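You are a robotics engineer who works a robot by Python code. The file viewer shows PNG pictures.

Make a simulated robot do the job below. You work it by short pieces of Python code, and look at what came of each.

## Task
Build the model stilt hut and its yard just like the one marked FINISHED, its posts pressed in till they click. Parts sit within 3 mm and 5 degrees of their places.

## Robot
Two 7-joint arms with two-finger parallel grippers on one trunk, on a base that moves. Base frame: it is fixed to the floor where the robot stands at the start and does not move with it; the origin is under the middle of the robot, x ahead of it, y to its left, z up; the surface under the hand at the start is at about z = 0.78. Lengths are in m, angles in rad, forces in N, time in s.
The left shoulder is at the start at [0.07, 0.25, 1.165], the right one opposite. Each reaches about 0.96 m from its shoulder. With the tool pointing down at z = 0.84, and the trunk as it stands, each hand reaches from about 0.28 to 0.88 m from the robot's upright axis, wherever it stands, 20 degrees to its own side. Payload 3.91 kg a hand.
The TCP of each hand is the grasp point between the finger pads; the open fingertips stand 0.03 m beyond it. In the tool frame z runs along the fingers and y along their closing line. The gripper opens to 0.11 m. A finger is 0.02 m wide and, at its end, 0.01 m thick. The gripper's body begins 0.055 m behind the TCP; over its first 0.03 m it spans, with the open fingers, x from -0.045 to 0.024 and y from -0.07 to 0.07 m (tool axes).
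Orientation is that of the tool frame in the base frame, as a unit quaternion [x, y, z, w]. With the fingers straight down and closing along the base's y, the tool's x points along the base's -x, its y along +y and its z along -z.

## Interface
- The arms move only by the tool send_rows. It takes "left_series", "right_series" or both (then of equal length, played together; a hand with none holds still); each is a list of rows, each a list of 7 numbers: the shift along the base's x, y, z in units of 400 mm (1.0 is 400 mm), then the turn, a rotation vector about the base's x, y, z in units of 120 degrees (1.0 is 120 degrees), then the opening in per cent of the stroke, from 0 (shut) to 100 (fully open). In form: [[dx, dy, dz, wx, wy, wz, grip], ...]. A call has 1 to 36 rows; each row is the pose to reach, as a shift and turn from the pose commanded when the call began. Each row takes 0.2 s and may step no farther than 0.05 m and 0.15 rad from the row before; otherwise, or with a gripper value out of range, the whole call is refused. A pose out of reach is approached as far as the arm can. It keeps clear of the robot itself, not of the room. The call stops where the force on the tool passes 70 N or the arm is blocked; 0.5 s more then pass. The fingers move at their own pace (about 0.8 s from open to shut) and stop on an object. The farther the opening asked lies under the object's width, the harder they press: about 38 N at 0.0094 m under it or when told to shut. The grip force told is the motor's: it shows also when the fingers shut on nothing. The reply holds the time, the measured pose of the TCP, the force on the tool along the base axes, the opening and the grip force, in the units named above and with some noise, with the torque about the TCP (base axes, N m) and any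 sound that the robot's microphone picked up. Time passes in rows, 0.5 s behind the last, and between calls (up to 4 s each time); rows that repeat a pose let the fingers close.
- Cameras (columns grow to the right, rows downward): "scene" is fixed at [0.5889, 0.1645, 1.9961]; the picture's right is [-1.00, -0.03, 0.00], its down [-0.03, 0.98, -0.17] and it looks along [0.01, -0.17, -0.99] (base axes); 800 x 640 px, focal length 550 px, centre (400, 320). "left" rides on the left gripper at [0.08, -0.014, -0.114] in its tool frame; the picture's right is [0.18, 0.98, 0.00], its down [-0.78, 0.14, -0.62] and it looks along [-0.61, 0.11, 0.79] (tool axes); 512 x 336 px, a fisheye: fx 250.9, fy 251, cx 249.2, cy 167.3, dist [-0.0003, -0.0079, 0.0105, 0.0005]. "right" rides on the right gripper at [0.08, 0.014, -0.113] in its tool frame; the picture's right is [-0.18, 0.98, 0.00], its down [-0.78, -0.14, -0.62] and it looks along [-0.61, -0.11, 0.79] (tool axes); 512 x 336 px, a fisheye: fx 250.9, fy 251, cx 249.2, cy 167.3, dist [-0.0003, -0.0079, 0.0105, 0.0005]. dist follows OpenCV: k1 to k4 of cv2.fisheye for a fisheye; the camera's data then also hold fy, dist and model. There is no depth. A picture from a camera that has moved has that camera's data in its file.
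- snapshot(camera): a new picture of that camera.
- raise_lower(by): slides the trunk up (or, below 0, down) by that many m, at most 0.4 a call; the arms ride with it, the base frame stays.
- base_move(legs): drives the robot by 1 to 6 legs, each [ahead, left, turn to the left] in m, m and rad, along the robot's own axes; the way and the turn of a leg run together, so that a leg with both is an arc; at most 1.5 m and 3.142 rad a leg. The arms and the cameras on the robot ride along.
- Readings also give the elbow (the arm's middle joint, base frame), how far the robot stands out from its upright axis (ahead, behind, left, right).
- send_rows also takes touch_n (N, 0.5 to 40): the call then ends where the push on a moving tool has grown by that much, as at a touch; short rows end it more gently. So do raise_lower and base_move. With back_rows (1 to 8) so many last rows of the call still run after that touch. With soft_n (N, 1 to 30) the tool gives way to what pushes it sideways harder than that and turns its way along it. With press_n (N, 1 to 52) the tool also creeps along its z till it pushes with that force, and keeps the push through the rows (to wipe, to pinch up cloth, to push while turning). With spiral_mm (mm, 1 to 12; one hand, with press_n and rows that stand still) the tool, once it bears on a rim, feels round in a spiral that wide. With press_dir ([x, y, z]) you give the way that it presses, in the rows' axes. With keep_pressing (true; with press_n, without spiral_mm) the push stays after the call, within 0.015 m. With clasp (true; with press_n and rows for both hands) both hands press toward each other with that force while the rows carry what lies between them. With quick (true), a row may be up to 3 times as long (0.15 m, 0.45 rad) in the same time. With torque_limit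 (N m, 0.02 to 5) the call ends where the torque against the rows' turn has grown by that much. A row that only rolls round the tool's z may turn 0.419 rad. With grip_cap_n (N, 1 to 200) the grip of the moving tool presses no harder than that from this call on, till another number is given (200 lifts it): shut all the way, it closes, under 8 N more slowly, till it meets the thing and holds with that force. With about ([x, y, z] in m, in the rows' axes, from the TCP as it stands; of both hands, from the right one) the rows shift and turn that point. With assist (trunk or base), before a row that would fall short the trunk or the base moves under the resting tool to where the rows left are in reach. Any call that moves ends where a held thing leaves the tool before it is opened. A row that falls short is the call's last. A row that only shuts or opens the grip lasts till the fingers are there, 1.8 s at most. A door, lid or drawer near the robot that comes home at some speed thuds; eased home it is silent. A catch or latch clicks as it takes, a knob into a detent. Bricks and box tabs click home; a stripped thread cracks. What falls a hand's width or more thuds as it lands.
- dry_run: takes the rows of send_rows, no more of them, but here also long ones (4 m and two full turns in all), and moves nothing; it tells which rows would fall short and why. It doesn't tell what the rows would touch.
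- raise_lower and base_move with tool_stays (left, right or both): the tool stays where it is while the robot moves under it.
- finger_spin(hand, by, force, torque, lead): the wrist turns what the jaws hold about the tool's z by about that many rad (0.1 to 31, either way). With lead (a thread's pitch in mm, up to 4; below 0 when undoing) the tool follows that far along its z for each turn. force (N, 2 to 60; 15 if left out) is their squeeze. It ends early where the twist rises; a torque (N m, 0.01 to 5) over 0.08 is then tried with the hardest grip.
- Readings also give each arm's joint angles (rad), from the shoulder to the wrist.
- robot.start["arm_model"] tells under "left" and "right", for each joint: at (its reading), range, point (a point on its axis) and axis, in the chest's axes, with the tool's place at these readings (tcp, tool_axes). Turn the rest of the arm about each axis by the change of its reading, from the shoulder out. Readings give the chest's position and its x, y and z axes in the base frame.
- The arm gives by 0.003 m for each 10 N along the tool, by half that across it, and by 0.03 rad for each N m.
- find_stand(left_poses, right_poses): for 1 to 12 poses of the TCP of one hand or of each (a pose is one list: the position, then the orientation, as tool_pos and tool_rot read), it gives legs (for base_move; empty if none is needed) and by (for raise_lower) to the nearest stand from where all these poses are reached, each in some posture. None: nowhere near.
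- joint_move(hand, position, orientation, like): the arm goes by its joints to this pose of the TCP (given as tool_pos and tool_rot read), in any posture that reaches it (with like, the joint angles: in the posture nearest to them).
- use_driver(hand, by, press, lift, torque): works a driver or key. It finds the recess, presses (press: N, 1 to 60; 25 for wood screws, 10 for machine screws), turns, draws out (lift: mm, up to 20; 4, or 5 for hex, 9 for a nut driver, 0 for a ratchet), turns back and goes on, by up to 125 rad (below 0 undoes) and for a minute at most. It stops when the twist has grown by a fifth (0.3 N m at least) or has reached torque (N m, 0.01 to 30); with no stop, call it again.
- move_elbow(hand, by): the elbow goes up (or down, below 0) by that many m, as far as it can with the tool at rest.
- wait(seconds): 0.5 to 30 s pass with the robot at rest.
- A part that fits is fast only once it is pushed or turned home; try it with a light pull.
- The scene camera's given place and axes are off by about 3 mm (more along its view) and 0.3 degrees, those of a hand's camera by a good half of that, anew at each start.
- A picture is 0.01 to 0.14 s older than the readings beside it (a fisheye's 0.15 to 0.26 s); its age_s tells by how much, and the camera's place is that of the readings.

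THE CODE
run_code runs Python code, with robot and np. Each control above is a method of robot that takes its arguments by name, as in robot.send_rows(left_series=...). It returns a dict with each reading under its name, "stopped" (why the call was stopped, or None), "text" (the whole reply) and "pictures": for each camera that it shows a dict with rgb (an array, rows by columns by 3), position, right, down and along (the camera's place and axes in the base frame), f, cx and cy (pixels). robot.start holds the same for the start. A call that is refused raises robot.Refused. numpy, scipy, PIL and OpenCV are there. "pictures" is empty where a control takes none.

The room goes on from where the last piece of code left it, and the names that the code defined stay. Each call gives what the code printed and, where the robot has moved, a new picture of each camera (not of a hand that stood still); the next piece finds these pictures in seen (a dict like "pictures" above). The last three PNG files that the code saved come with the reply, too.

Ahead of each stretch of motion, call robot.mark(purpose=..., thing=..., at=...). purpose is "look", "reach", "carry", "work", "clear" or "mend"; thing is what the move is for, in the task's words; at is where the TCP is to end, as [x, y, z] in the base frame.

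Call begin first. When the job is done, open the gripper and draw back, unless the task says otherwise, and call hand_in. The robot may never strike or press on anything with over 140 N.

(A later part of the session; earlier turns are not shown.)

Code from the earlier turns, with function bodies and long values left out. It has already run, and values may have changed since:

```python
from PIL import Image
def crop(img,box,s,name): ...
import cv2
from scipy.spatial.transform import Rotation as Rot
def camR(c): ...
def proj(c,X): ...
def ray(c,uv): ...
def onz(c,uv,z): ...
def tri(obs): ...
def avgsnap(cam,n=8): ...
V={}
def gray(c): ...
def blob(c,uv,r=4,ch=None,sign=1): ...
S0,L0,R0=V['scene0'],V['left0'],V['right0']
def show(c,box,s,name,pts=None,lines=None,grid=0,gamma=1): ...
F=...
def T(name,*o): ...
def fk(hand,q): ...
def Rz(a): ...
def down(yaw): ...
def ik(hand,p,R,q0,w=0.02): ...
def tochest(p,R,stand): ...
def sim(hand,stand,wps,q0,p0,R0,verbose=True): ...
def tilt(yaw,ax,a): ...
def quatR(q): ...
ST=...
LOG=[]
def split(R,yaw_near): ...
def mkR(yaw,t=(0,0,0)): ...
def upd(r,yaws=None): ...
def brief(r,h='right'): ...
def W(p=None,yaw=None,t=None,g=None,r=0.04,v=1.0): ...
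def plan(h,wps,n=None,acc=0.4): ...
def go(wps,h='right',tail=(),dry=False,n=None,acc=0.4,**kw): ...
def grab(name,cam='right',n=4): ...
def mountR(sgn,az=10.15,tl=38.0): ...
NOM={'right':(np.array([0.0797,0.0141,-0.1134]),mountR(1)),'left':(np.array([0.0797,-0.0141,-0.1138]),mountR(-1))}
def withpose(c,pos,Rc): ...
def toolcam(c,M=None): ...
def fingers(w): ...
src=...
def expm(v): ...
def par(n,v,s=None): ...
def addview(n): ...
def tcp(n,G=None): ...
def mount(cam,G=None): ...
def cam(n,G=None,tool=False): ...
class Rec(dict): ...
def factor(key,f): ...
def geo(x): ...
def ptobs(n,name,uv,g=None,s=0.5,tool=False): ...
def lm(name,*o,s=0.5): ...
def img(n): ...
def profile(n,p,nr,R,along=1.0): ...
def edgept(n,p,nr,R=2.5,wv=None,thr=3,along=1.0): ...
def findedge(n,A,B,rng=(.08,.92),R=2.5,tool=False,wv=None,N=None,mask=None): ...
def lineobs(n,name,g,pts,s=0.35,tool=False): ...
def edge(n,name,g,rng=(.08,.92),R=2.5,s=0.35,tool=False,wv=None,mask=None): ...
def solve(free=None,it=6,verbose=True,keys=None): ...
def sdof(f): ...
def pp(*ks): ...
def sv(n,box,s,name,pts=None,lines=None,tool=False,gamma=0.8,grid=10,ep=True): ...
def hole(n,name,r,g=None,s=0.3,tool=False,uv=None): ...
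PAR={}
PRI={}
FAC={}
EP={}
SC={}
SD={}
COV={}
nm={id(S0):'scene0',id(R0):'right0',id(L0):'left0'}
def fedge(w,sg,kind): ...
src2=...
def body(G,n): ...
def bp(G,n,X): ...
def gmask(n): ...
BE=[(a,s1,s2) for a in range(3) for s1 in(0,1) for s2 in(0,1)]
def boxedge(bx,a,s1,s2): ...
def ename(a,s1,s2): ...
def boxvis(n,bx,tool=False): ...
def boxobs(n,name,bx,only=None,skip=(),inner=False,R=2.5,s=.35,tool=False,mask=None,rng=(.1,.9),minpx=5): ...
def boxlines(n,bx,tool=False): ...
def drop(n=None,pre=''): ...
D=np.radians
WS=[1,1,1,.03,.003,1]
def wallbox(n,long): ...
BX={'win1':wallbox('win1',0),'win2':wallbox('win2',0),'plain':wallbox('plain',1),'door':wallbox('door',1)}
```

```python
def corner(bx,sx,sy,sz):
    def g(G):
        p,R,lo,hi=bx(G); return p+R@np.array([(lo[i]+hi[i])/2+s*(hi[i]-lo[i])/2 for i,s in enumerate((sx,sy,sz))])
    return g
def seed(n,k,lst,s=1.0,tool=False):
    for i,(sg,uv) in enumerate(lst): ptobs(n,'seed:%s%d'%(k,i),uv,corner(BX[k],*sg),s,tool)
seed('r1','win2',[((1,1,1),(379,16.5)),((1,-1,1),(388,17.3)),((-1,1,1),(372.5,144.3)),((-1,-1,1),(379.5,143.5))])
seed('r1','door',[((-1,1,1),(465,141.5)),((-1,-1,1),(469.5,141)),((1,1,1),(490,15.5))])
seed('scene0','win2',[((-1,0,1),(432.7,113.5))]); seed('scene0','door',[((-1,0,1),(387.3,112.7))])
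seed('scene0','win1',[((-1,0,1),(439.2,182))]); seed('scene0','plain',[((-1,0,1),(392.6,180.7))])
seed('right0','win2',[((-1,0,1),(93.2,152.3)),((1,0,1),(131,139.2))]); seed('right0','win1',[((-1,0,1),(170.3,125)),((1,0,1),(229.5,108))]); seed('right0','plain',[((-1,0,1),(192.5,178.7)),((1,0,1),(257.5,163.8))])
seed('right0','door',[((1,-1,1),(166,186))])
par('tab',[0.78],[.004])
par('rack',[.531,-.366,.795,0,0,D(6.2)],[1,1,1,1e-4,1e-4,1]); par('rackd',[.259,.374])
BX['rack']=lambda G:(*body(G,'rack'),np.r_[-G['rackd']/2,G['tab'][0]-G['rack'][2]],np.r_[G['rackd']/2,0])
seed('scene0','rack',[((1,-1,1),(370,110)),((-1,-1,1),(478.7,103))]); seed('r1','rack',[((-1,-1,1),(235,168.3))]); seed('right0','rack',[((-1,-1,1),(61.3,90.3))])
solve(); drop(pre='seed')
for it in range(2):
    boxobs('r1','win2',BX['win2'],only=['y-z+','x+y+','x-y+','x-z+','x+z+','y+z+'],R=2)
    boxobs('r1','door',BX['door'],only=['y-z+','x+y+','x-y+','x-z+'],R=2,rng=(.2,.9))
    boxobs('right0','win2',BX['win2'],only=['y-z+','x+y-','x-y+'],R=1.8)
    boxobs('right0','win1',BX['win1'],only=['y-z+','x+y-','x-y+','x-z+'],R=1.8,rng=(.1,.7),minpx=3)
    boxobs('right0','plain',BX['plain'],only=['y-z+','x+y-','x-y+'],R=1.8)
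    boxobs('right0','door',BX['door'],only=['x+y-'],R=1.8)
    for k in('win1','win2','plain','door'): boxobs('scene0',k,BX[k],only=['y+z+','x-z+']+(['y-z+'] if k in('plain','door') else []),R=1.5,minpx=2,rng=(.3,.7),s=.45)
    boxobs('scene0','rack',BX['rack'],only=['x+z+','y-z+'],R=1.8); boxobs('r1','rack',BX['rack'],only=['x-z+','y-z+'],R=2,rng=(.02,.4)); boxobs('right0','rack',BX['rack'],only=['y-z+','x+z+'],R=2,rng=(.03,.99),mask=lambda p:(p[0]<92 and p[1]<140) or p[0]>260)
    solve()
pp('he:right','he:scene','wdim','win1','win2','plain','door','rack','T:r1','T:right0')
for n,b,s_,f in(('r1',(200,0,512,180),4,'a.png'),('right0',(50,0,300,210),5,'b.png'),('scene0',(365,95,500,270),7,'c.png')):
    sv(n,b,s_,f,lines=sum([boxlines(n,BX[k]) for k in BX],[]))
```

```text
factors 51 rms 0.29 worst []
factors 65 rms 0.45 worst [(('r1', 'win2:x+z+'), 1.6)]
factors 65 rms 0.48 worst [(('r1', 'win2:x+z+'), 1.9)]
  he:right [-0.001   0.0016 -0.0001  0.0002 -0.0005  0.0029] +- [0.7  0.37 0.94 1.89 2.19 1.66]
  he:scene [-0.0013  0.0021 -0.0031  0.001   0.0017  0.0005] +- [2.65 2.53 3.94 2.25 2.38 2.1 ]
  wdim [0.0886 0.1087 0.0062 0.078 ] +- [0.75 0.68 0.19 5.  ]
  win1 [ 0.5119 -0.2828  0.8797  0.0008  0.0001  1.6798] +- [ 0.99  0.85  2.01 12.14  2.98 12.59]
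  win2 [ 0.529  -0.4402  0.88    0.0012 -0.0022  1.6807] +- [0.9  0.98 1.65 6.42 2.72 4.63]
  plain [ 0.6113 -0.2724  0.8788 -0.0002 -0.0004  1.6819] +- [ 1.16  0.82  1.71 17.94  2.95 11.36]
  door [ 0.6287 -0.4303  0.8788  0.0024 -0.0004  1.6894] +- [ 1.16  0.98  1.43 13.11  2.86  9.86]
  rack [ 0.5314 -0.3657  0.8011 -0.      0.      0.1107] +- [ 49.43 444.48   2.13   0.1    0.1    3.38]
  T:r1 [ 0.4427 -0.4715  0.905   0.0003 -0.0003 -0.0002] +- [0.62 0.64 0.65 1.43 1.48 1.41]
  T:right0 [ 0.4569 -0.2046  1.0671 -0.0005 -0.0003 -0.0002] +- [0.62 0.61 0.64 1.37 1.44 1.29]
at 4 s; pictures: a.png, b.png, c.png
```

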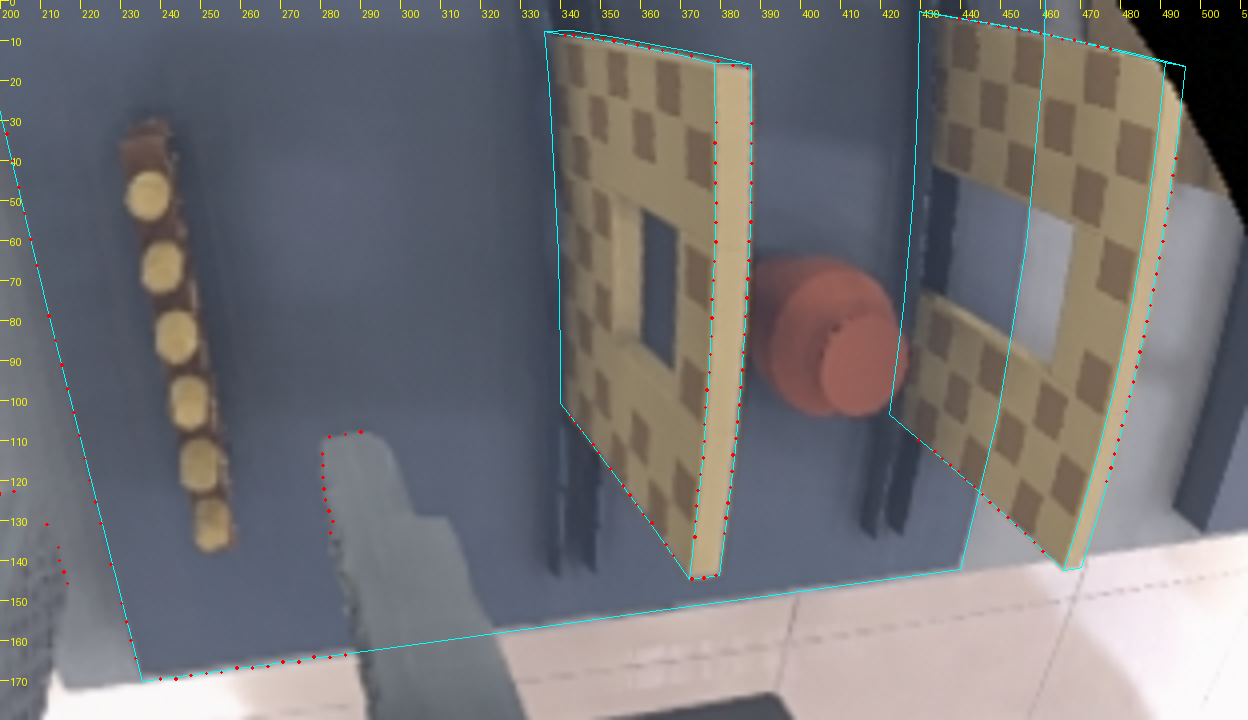

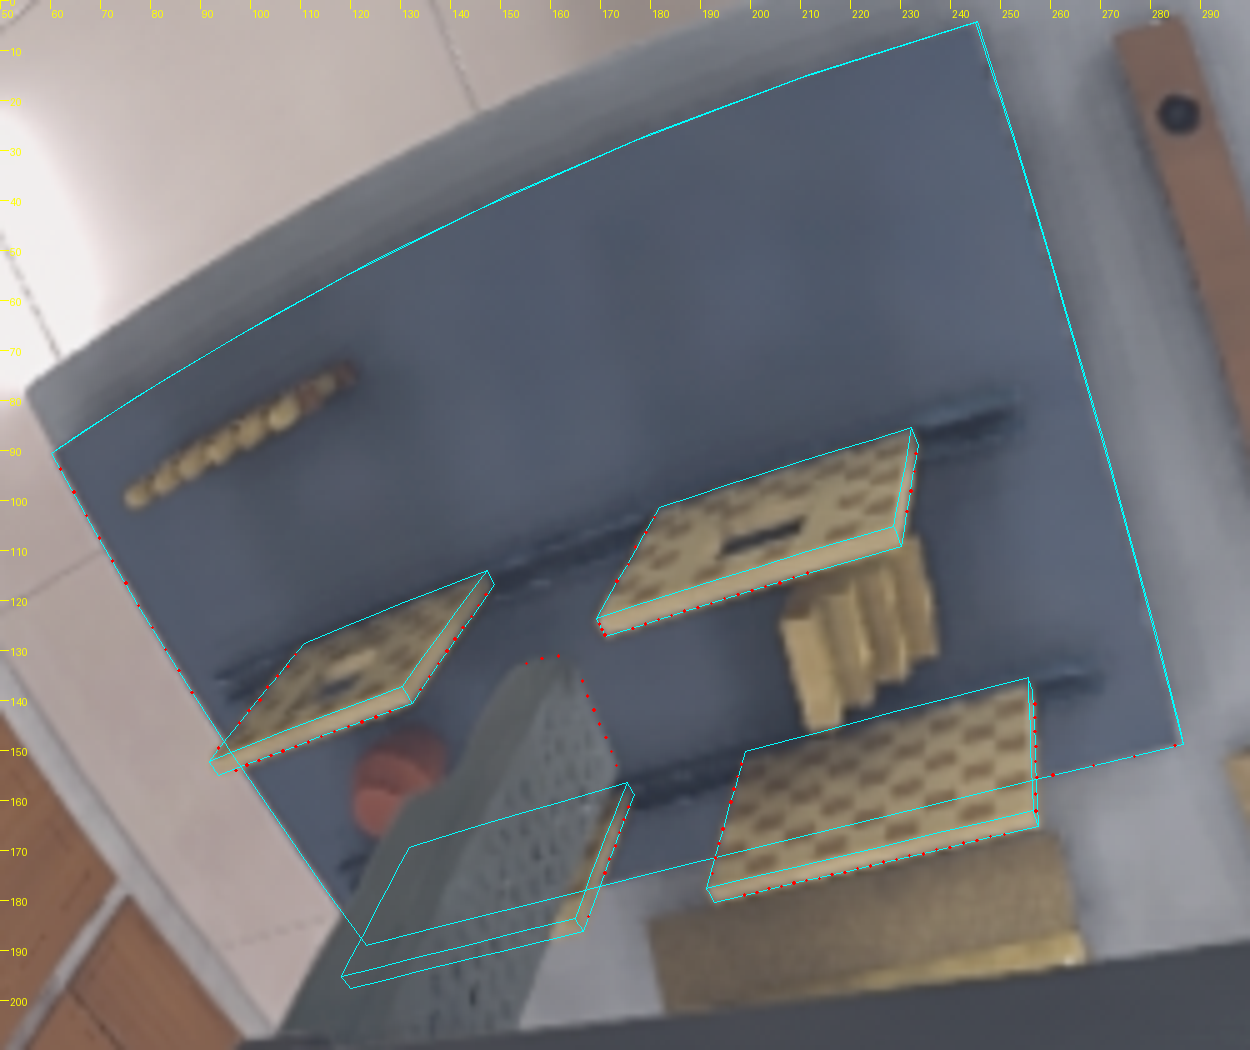

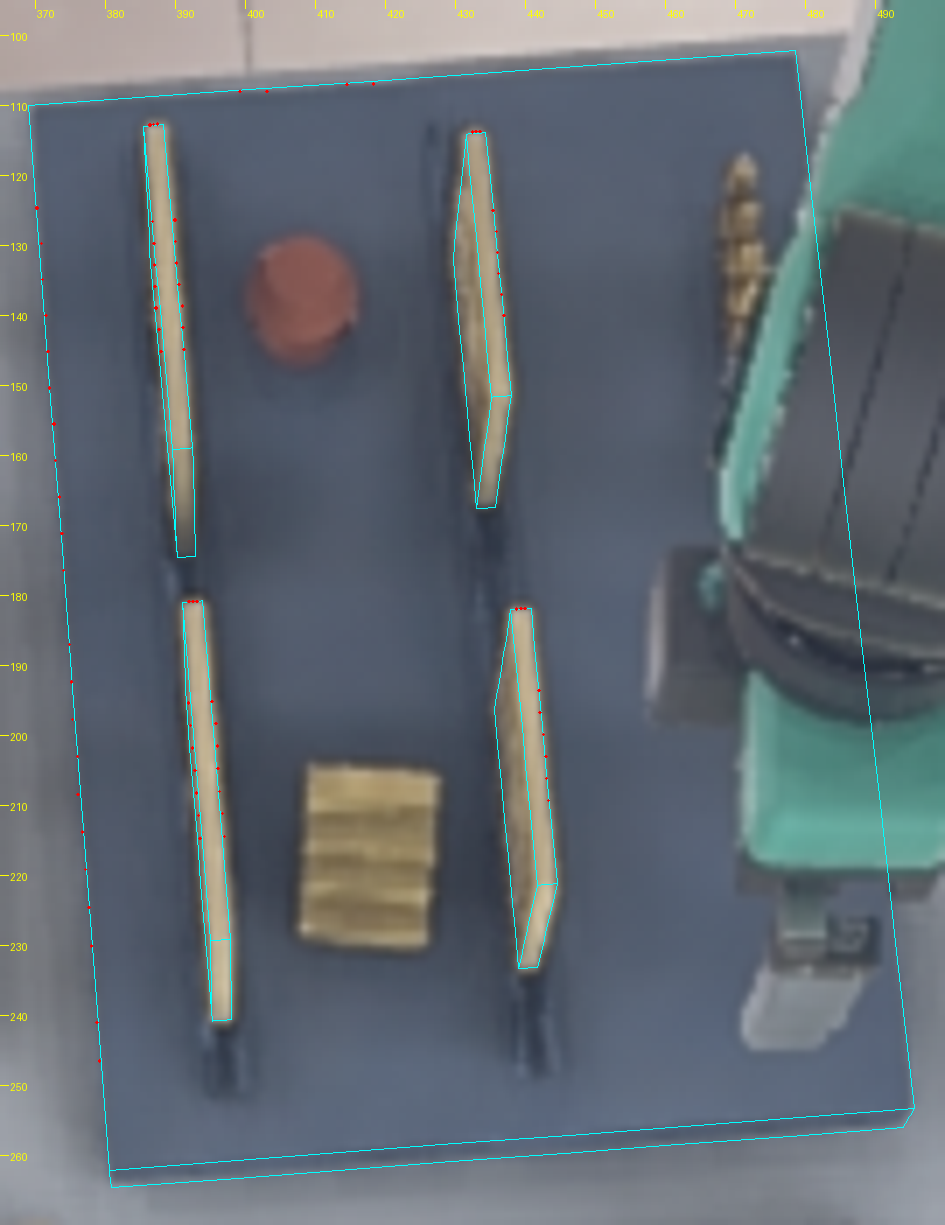

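```python
sv('s1',(458,110,486,168),18,'a.png',grid=5)
sv('right0',(68,66,128,106),18,'b.png',grid=5)
sv('left0',(292,86,368,124),15,'c.png',grid=5)
```

```text
at 4 s; pictures: a.png, b.png, c.png
```

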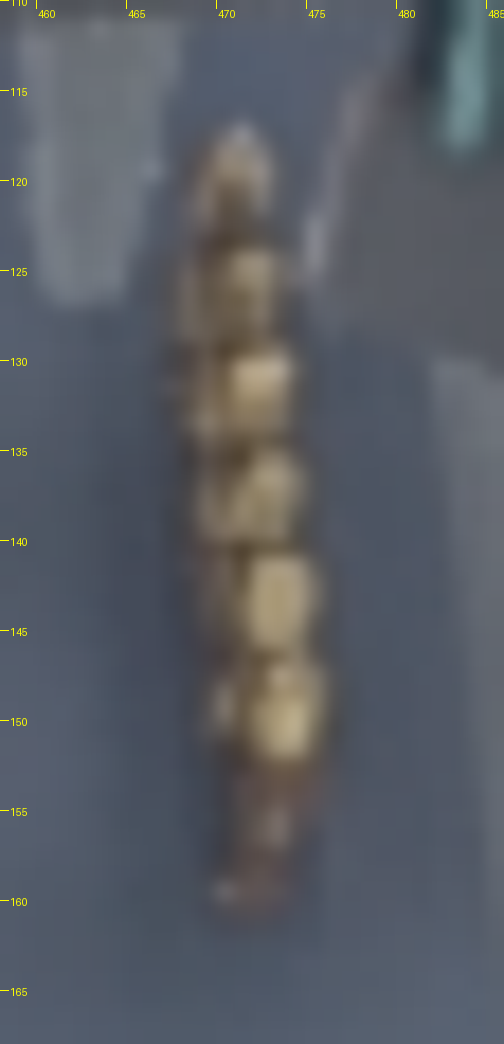

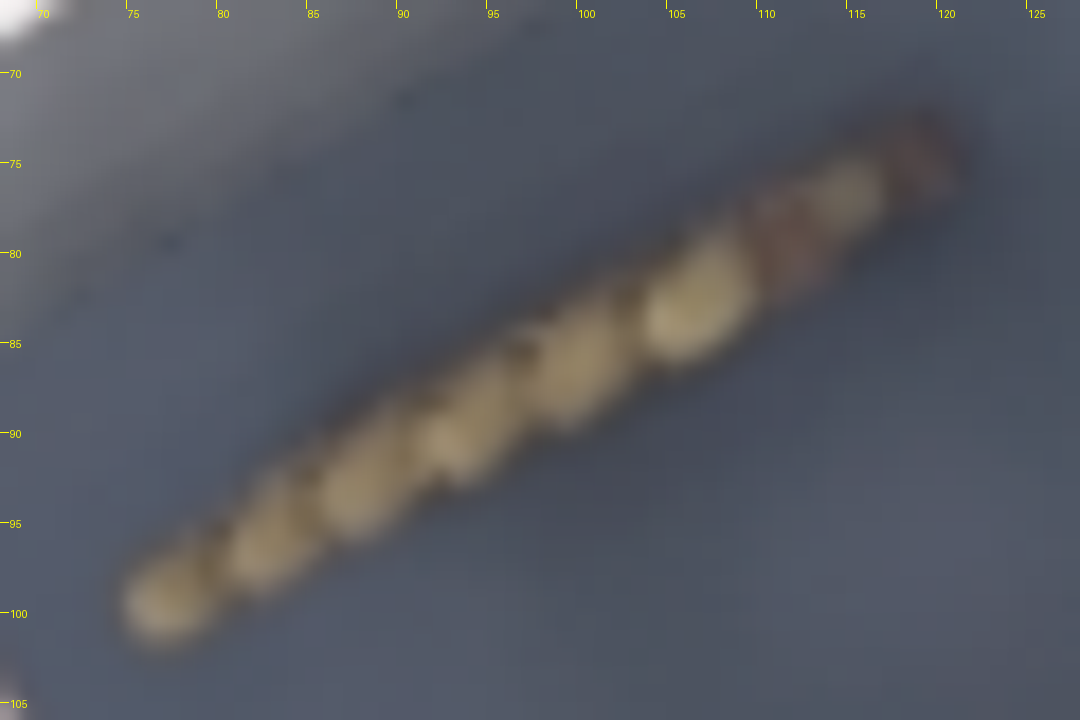

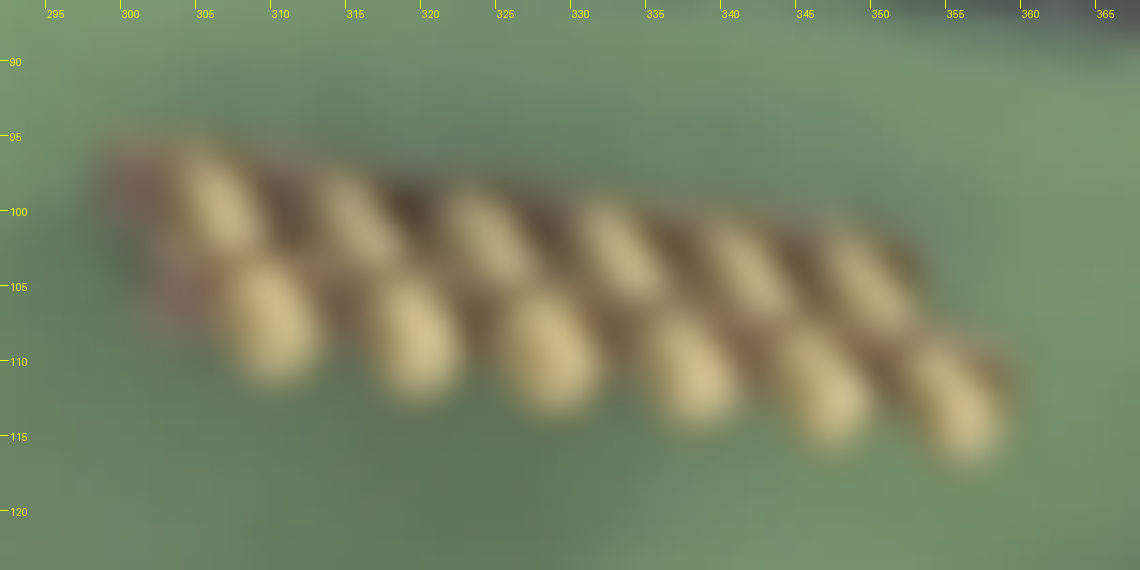

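```python
par('fence',[.442,-.468,.835,0,0,D(96.4)],[1,1,1,.03,.003,1]); par('fpitch',[.014],[.003])
def picket(i,b='fence'): return lambda G: bp(G,b,[(2.5-i)*G['fpitch'][0],0,0])
for i,uv in enumerate([(237,49.4),(240.5,68),(244,85.9),(247.1,102.6),(250,118),(252.8,133.4)]): ptobs('r1','fence%d'%i,uv,picket(i),.5)
for i,uv in enumerate([(106,83.6),(99.6,87),(93.5,90.2),(87.8,93.5),(82.4,96.5),(77.2,99.5)]): ptobs('right0','fence%d'%i,uv,picket(i),.6)
for i,uv in enumerate([(474,148.7),(473.4,142.8),(472.8,136.8),(472.4,131.3),(471.8,125.5),(471.2,119)]): ptobs('s1','fence%d'%i,uv,picket(i),.7)
solve(); pp('fence','fpitch','he:right','rack','T:r1')
print(np.degrees(PAR['fence'][3:]))
p,R=tcp('r1'); print(p,split(R,-83), 'fence in tool',R.T@(PAR['fence'][:3]-p))
for z in(.82,.825,.83): print(z,onz(cam('r1'),[(235.7,34.3)],z),onz(cam('right0'),[(114,79)],z))
print(tri([(cam('r1'),(235.7,34.3)),(cam('right0'),(112.5,79.5))]),tri([(cam('r1'),(237.5,30.3)),(cam('right0'),(119.5,74.5))]))
```

```text
factors 82 rms 0.46 worst [(('r1', 'win2:x+z+'), 1.8)]
  fence [ 0.4418 -0.4605  0.8411  0.     -0.      1.6748] +- [ 0.64  1.09  1.84 30.    2.99  6.3 ]
  fpitch [0.014] +- [0.14]
  he:right [-0.0011  0.0016 -0.      0.0003 -0.0004  0.0028] +- [0.7  0.37 0.94 1.88 2.17 1.66]
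  rack [ 0.5315 -0.3661  0.8009 -0.      0.      0.1114] +- [ 49.7  444.45   2.05   0.1    0.1    3.33]
  T:r1 [ 0.4427 -0.4716  0.9051  0.0004 -0.0002  0.0001] +- [0.61 0.64 0.64 1.43 1.47 1.4 ]
[ 0.     -0.0001 95.9586]
[ 0.4427 -0.4716  0.9051] (np.float64(-83.17725296083313), array([0.0029, 0.0013, 0.    ])) fence in tool [0.0109 0.0005 0.0641]
0.82 [[ 0.4369 -0.4173  0.82  ]] [[ 0.4389 -0.4219  0.82  ]]
0.825 [[ 0.4372 -0.4167  0.825 ]] [[ 0.438  -0.4186  0.825 ]]
0.83 [[ 0.4375 -0.416   0.83  ]] [[ 0.4372 -0.4154  0.83  ]]
(array([ 0.4371, -0.4159,  0.8334]), [array([-0.79,  0.41]), array([0.27, 0.27])]) (array([ 0.4373, -0.4158,  0.8082]), [array([-0.71,  0.35]), array([0.25, 0.27])])
at 4 s; pictures: none, as the robot has not moved
```

```python
CMD={h:{'p':ST[h]['p'].copy(),'R':ST[h]['R'].copy(),'ep':0} for h in ST}
CMD['right']['p'],CMD['right']['R']=np.array([0.4425,-0.472,0.905]),down(-83)
V['r1']['cmd']=(CMD['right']['p'].copy(),CMD['right']['R'].copy(),0)
RD={h:{'p':ST[h]['p'].copy(),'R':ST[h]['R'].copy()} for h in ST}
def setest(h,p,R):
    s=ST[h]; s['p']=np.array(p,float); s['R']=R; s['yaw'],s['t']=split(R,s['yaw'])
def useview(n): setest(V[n]['cam'],*tcp(n))
def upd(r,moves=None,reset=False):
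    moves=moves or {}
    for h in('left','right'):
        if h+'_tool_pos' not in r: continue
        s=ST[h]; rp=np.array(r[h+'_tool_pos']); rR=quatR(r[h+'_tool_rot']); RD[h]={'p':rp,'R':rR}
        if h in moves:
            row,yaw=moves[h]; dp=np.array(row[:3])*.4; dR=expm(np.array(row[3:6])*np.radians(120))
            pe=s['p']+dp; Re=dR@s['R']; y0=s['yaw']
            if r['stopped'] or reset or np.linalg.norm(pe-rp)>0.004:
                s['yaw']=yaw if Rot.from_matrix(Re@rR.T).magnitude()<.5 else (yaw+y0)/2
                setest(h,rp,rR); CMD[h]={'p':rp.copy(),'R':rR.copy(),'ep':CMD[h]['ep']+1}
            else:
                s['yaw']=yaw; setest(h,pe,Re); CMD[h]['p']=CMD[h]['p']+dp; CMD[h]['R']=dR@CMD[h]['R']
        elif reset and not moves:
            setest(h,rp,rR); CMD[h]={'p':rp.copy(),'R':rR.copy(),'ep':CMD[h]['ep']+1}
    LOG.append({k:v for k,v in r.items() if k!='pictures'}); LOG[-1]['cmd']={h:dict(CMD[h]) for h in CMD}
def brief(r,h='right'):
    s=ST[h]; y,t=split(RD[h]['R'],s['yaw'])
    print('t',r.get('t'),'stop:',r['stopped'],'| est',s['p'],'%.2f'%s['yaw'],'read',RD[h]['p'],'yaw %.2f'%y,'tilt',np.degrees(t[:2]).round(2),'\n    F',r.get(h+'_contact_force'),'Tq',r.get(h+'_torque'),'w',r.get(h+'_width'),'gf',r.get(h+'_grip_force'),'q',r.get(h+'_joint angles'),'elb',r.get(h+'_elbow'))
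    known=('t:','left_','right_','trunk','robot x','stands','chest','right joints allow','left joints allow')
    for ln in r['text'].split('\n'):
        if not ln.startswith(known): print('   >',ln)
def go(wps,h='right',tail=(),dry=False,n=None,acc=0.4,head=(),**kw):
    rows,k=plan(h,wps,n,acc)
    rows=[[0.]*6+[float(g)] for g in head]+rows
    for g in tail: rows.append(rows[-1][:6]+[float(g)])
    if dry:
        r=robot.dry_run(**{h+'_series':rows}); print(len(rows),'rows:',r['text']); return r
    r=robot.send_rows(**{h+'_series':rows},**kw); ST[h]['g']=rows[-1][6]
    upd(r,{h:(rows[-1],k[3])},reset=('press_n' in kw or 'soft_n' in kw)); brief(r,h); return r
def grab(name,cam='right',n=4):
    c,_=avgsnap(cam,n); c['cam']=cam
    if cam!='scene':
        c['tp']=RD[cam]['p'].copy(); c['tR']=RD[cam]['R'].copy(); c['w']=LOG[-1].get(cam+'_width'); c['cmd']=(CMD[cam]['p'].copy(),CMD[cam]['R'].copy(),CMD[cam]['ep']); c['est']=(ST[cam]['p'].copy(),ST[cam]['R'].copy())
    V[name]=c; addview(name); return c
useview('r1')
tgt=[0.4418,-0.4605,0.851]
robot.mark(purpose='reach',thing='fence',at=tgt)
r=go([W([0.4418,-0.4605,0.882],-83.8,(0,0,0),28,r=.015,v=.5),W(tgt,v=.3)],tail=[0],acc=.2)
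grab('r2')
```

```text
t 6.4 stop: None | est [ 0.4418 -0.4605  0.851 ] -83.80 read [ 0.4405 -0.4606  0.8523] yaw -83.68 tilt [ 0.09 -0.24] 
    F [-0.2, 1.0, -0.6] Tq [0.01, -0.01, -0.03] w 0.0068 gf 37.9 q [0.99, 1.452, -1.286, 2.037, -1.768, 1.335, -1.086] elb [0.126, -0.647, 1.1304]
at 6 s; pictures: scene, right
```

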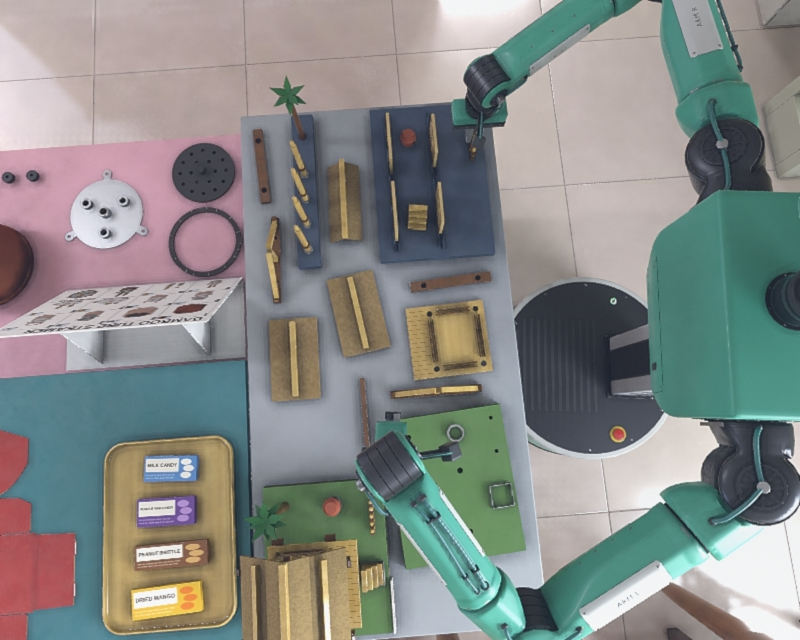

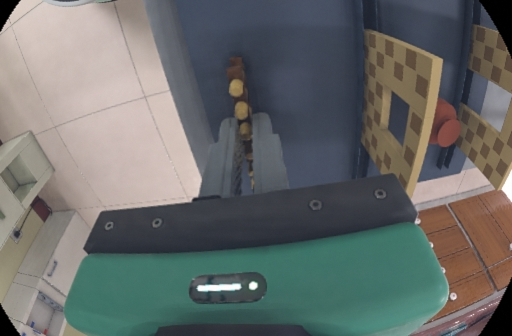

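```python
for it in range(2):
    boxobs('r2','win2',BX['win2'],only=['y-z+','x+y+','x-y+','x+z+','y+z+'],R=3-it)
    boxobs('r2','door',BX['door'],only=['x+y+','x-y+'],R=3-it,rng=(.2,.9),mask=lambda p:p[0]>465 and (p[1]<100 or p[1]>150))
    boxobs('r2','rack',BX['rack'],only=['x-z+'],R=3-it,rng=(.02,.6))
    solve()
sv('r2',(200,40,300,200),7,'a.png',pts=[picket(i)(PAR) for i in range(6)],gamma=.7)
sv('r2',(150,0,512,220),3.5,'b.png',lines=sum([boxlines('r2',BX[k]) for k in BX],[]))
pp('T:r2','T:r1','he:right','rack','win2'); print(PAR['T:r2'][:3]-PAR['T:r1'][:3], V['r2']['cmd'][0]-V['r1']['cmd'][0])
```

```text
factors 90 rms 0.68 worst [(('r2', 'win2:x+z+'), 3.8), (('r2', 'win2:x+y+'), 2.0), (('r1', 'win2:x+z+'), 2.0), (('r2', 'door:x+y+'), 1.8)]
factors 90 rms 0.62 worst [(('r2', 'win2:x+z+'), 2.7), (('r1', 'win2:x+z+'), 2.2), (('r2', 'door:x+y+'), 2.1), (('r2', 'win2:x+y+'), 1.6)]
  T:r2 [ 0.441  -0.4609  0.8523  0.0003  0.      0.0023] +- [0.48 0.48 0.52 1.41 1.47 1.26]
  T:r1 [ 0.4422 -0.4717  0.9048  0.     -0.0001 -0.0017] +- [0.48 0.49 0.5  1.39 1.44 1.25]
  he:right [-0.001   0.0016 -0.0001  0.0002 -0.0002  0.0028] +- [0.67 0.36 0.94 1.82 2.06 1.63]
  rack [ 0.5314 -0.3668  0.7999 -0.      0.      0.1093] +- [ 48.8  444.54   1.93   0.1    0.1    2.9 ]
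  win2 [ 0.529  -0.4407  0.8791  0.0026 -0.003   1.6784] +- [0.72 0.83 1.32 5.55 2.59 4.03]
[-0.0012  0.0109 -0.0525] [-0.0009  0.0111 -0.0541]
at 6 s; pictures: a.png, b.png
```

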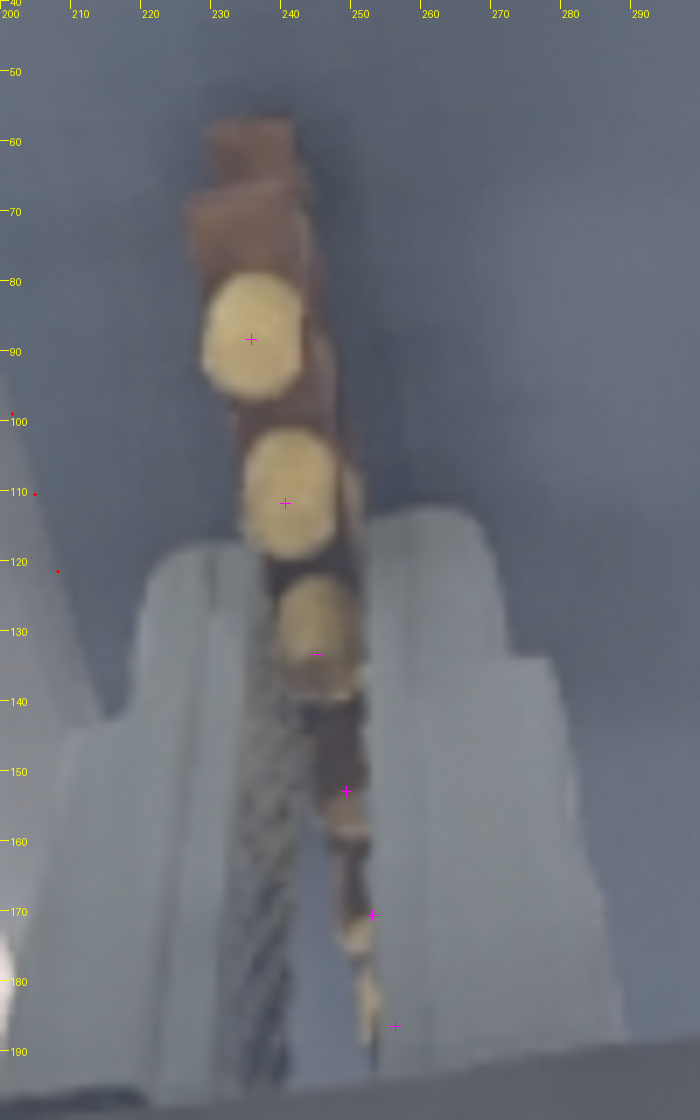

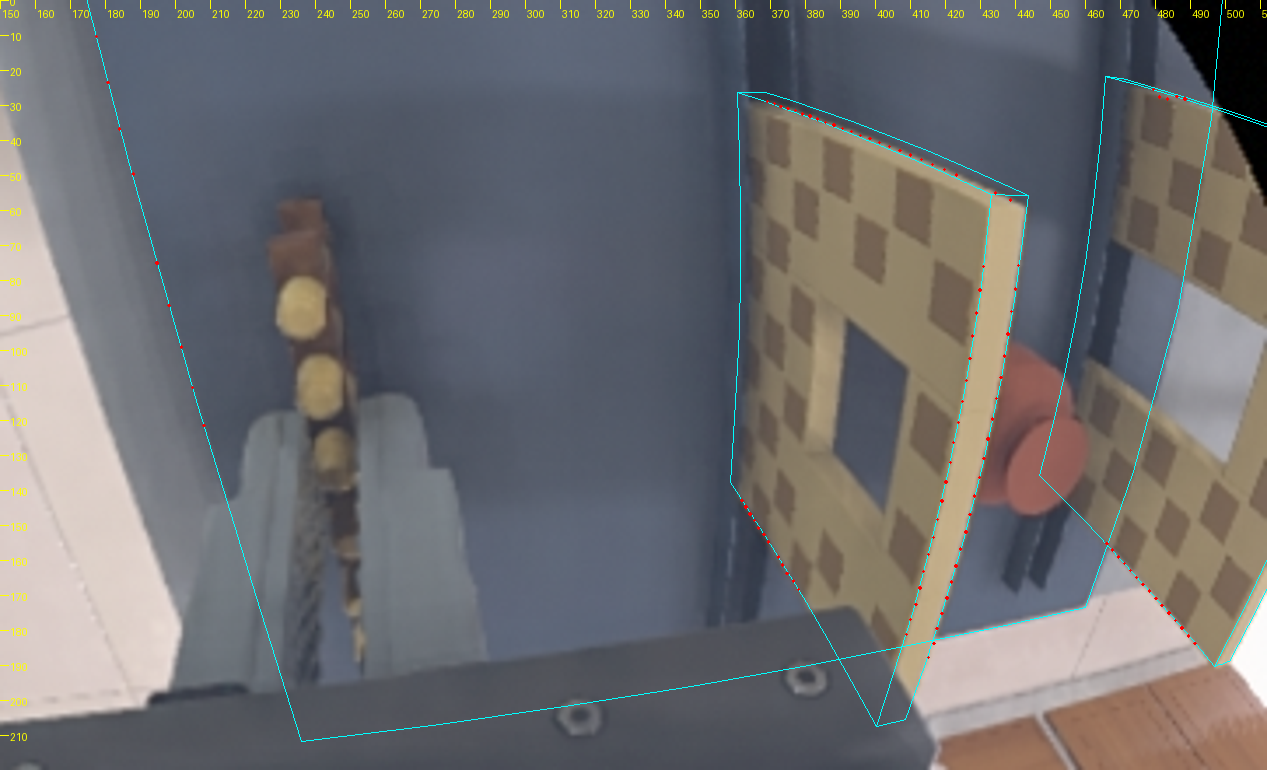

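```python
for n in('r1','r2'):
    drop(n,'win2:x+'); drop(n,'door:x+')
for it in range(2):
    for n in('r1','r2'):
        boxobs(n,'win2',BX['win2'],only=['y-z+','x+y-','x-y+','y+z+']+(['x-z+'] if n=='r1' else []),R=3-it)
        boxobs(n,'door',BX['door'],only=['x+y-'],R=3-it,rng=(.2,.9))
    for i,uv in enumerate([(235.8,89.2),(241.2,112.6)]): ptobs('r2','fence%d'%i,uv,picket(i),.6)
    solve()
pp('T:r2','T:r1','he:right','rack','win2','wdim','fence'); print(PAR['T:r2'][:3]-PAR['T:r1'][:3], V['r2']['cmd'][0]-V['r1']['cmd'][0])
def intool(n,b,G=None):
    G=G or PAR; p,R=tcp(n,G); q,Q=body(G,b); return R.T@(q-p),R.T@Q
print(sdof(lambda G:intool('r2','fence',G)[0]),intool('r2','fence')[1])
def rel(G):
    p1,R1=tcp('r1',G);p2,R2=tcp('r2',G); return np.r_[p2-p1,Rot.from_matrix(R2@R1.T).as_rotvec()]
print(sdof(rel),Rot.from_matrix(V['r2']['cmd'][1]@V['r1']['cmd'][1].T).as_rotvec())
```

```text
factors 90 rms 0.44 worst [(('r2', 'door:x+y-'), 1.8)]
factors 90 rms 0.44 worst [(('r2', 'door:x+y-'), 1.7)]
  T:r2 [ 0.4408 -0.4604  0.8523  0.0003 -0.0001  0.0013] +- [0.47 0.48 0.51 1.44 1.47 1.23]
  T:r1 [ 0.4423 -0.4721  0.9048  0.0004  0.0001 -0.0009] +- [0.48 0.49 0.49 1.41 1.44 1.23]
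  he:right [-0.0011  0.0015 -0.0002  0.0001  0.0008  0.0028] +- [0.67 0.36 0.94 1.82 2.08 1.63]
  rack [ 0.5314 -0.367   0.7996 -0.      0.      0.1104] +- [ 49.28 444.49   1.92   0.1    0.1    2.84]
  win2 [ 0.5294 -0.4416  0.8786  0.0011 -0.0007  1.6802] +- [0.7  0.83 1.3  5.46 2.67 4.  ]
  wdim [0.0886 0.1088 0.0062 0.078 ] +- [0.52 0.59 0.14 5.  ]
  fence [ 0.4414 -0.4611  0.84    0.      0.      1.676 ] +- [ 0.5   1.    1.68 30.    2.99  5.74]
[-0.0015  0.0118 -0.0525] [-0.0009  0.0111 -0.0541]
(array([-0.0008,  0.0004,  0.0123]), array([0.0009, 0.0003, 0.0016])) [[ 1.      0.0053  0.0005]
 [ 0.0053 -1.      0.0042]
 [ 0.0005 -0.0042 -1.    ]]
(array([-0.0015,  0.0118, -0.0525, -0.002 , -0.0055, -0.0076]), array([0.0002, 0.0003, 0.0004, 0.002 , 0.002 , 0.0014])) [-0.0029 -0.0012 -0.0109]
at 6 s; pictures: none, as the robot has not moved
```

```python
useview('r2')
FH={'fence':intool('r2','fence')}
p=ST['right']['p']
robot.mark(purpose='carry',thing='fence',at=[0.445,-0.05,0.965])
r=go([W([p[0],p[1],p[2]+.03],v=.35,r=0.005),W([p[0],p[1],.93],v=.8,r=.04),W([0.445,-0.05,0.965],-118,(0,0,0))],acc=.3)
grab('r3'); grab('s3','scene')
sv('r3',(100,0,400,200),4.5,'a.png')
```

```text
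t 10.6 stop: None | est [ 0.445 -0.05   0.965] -118.00 read [ 0.445  -0.0499  0.9639] yaw -117.99 tilt [-0.06  0.1 ] 
    F [-0.1, 0.5, -0.2] Tq [0.02, -0.04, 0.0] w 0.007 gf 38.3 q [1.379, 0.476, -1.395, 2.089, -1.677, 1.731, 0.506] elb [0.429, -0.4154, 1.099]
at 11 s; pictures: scene, right, a.png
```

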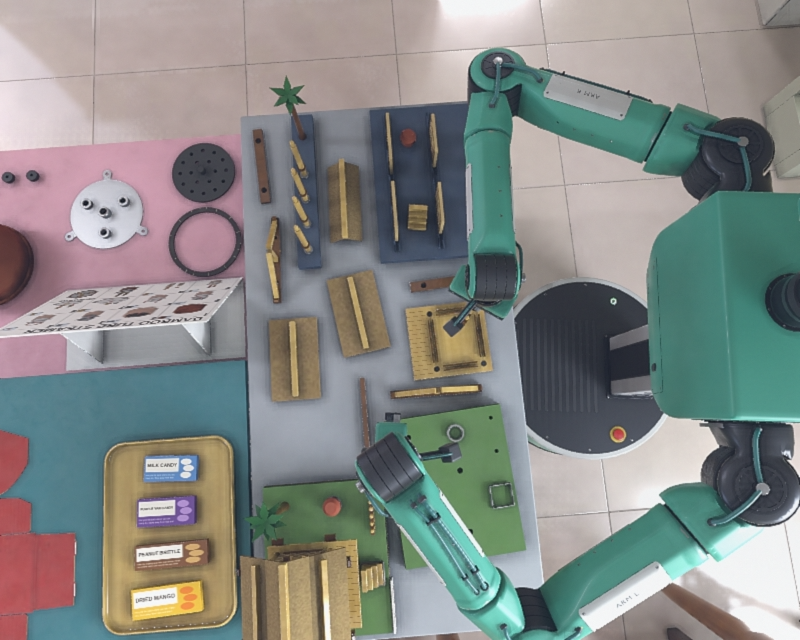

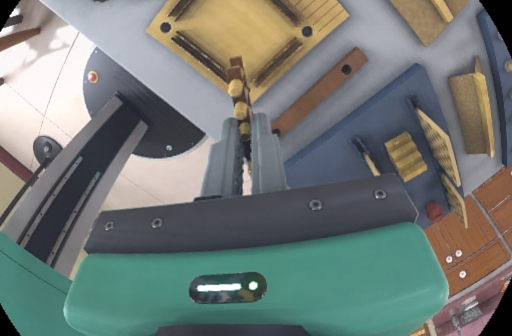

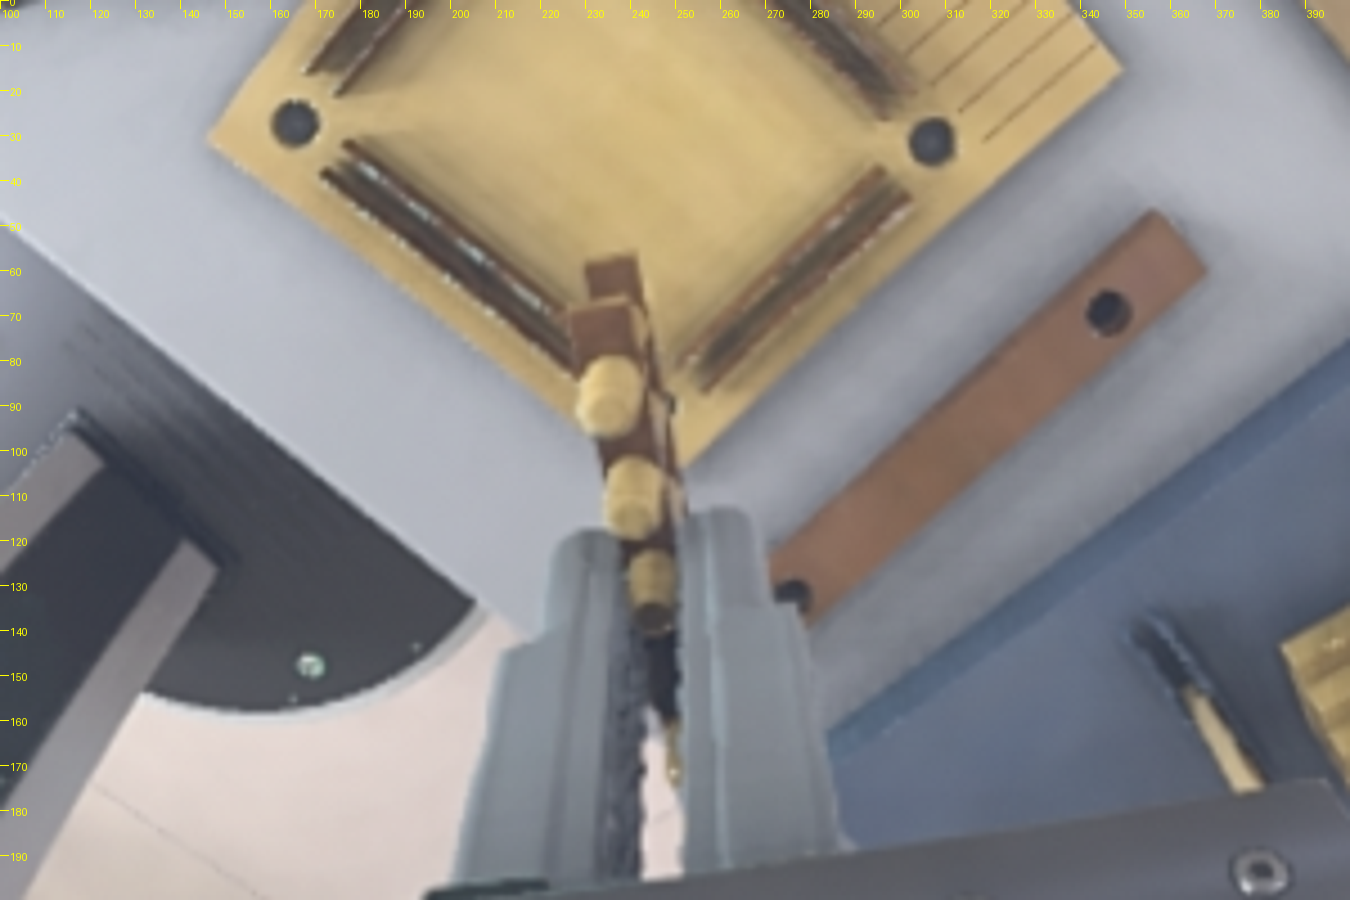

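```python
robot.mark(purpose='carry',thing='fence',at=[0.40,0.195,0.965])
r=robot.base_move(legs=[[0.0025,-0.041,0.658]])
for h in ST: ST[h]['yaw']+=38
upd(r,reset=True); print(r['text'])
grab('r4'); grab('l4','left'); grab('s4','scene')
```

```text
t: 12.9
left_tool_pos: [0.3439, 0.5162, 1.0431]
left_tool_rot: [-0.324, 0.946, -0.001, -0.001]
left_contact_force: [-0.3, 0.1, -0.5]
left_torque: [0.02, -0.02, -0.06]
left_width: 0.1101
left_grip_force: 0.0
left_joint angles: [1.262, 0.691, -0.946, 1.735, 1.384, -2.018, 0.927]
left_elbow: [0.0129, 0.5835, 1.0791]
right_tool_pos: [0.3978, 0.1965, 0.9622]
right_tool_rot: [0.644, 0.765, -0.002, 0.001]
right_contact_force: [1.2, 0.2, -0.3]
right_torque: [0.02, -0.01, -0.02]
right_width: 0.007
right_grip_force: 37.9
right_joint angles: [1.379, 0.476, -1.395, 2.089, -1.677, 1.733, 0.508]
right_elbow: [0.6077, -0.104, 1.0968]
trunk travel left (down, up): [-0.6, 0.34]
robot x, y, heading: [0.0181, -0.0378, 0.657]
stands out: [0.656, 0.29, 0.579, 0.486]
chest position: [0.0192, -0.0336, 1.1642]
chest axes: [[0.7908, 0.6121, -0.0042], [-0.6121, 0.7908, -0.0003], [0.0032, 0.0028, 1.0]]
at 13 s; pictures: scene, right, left
```

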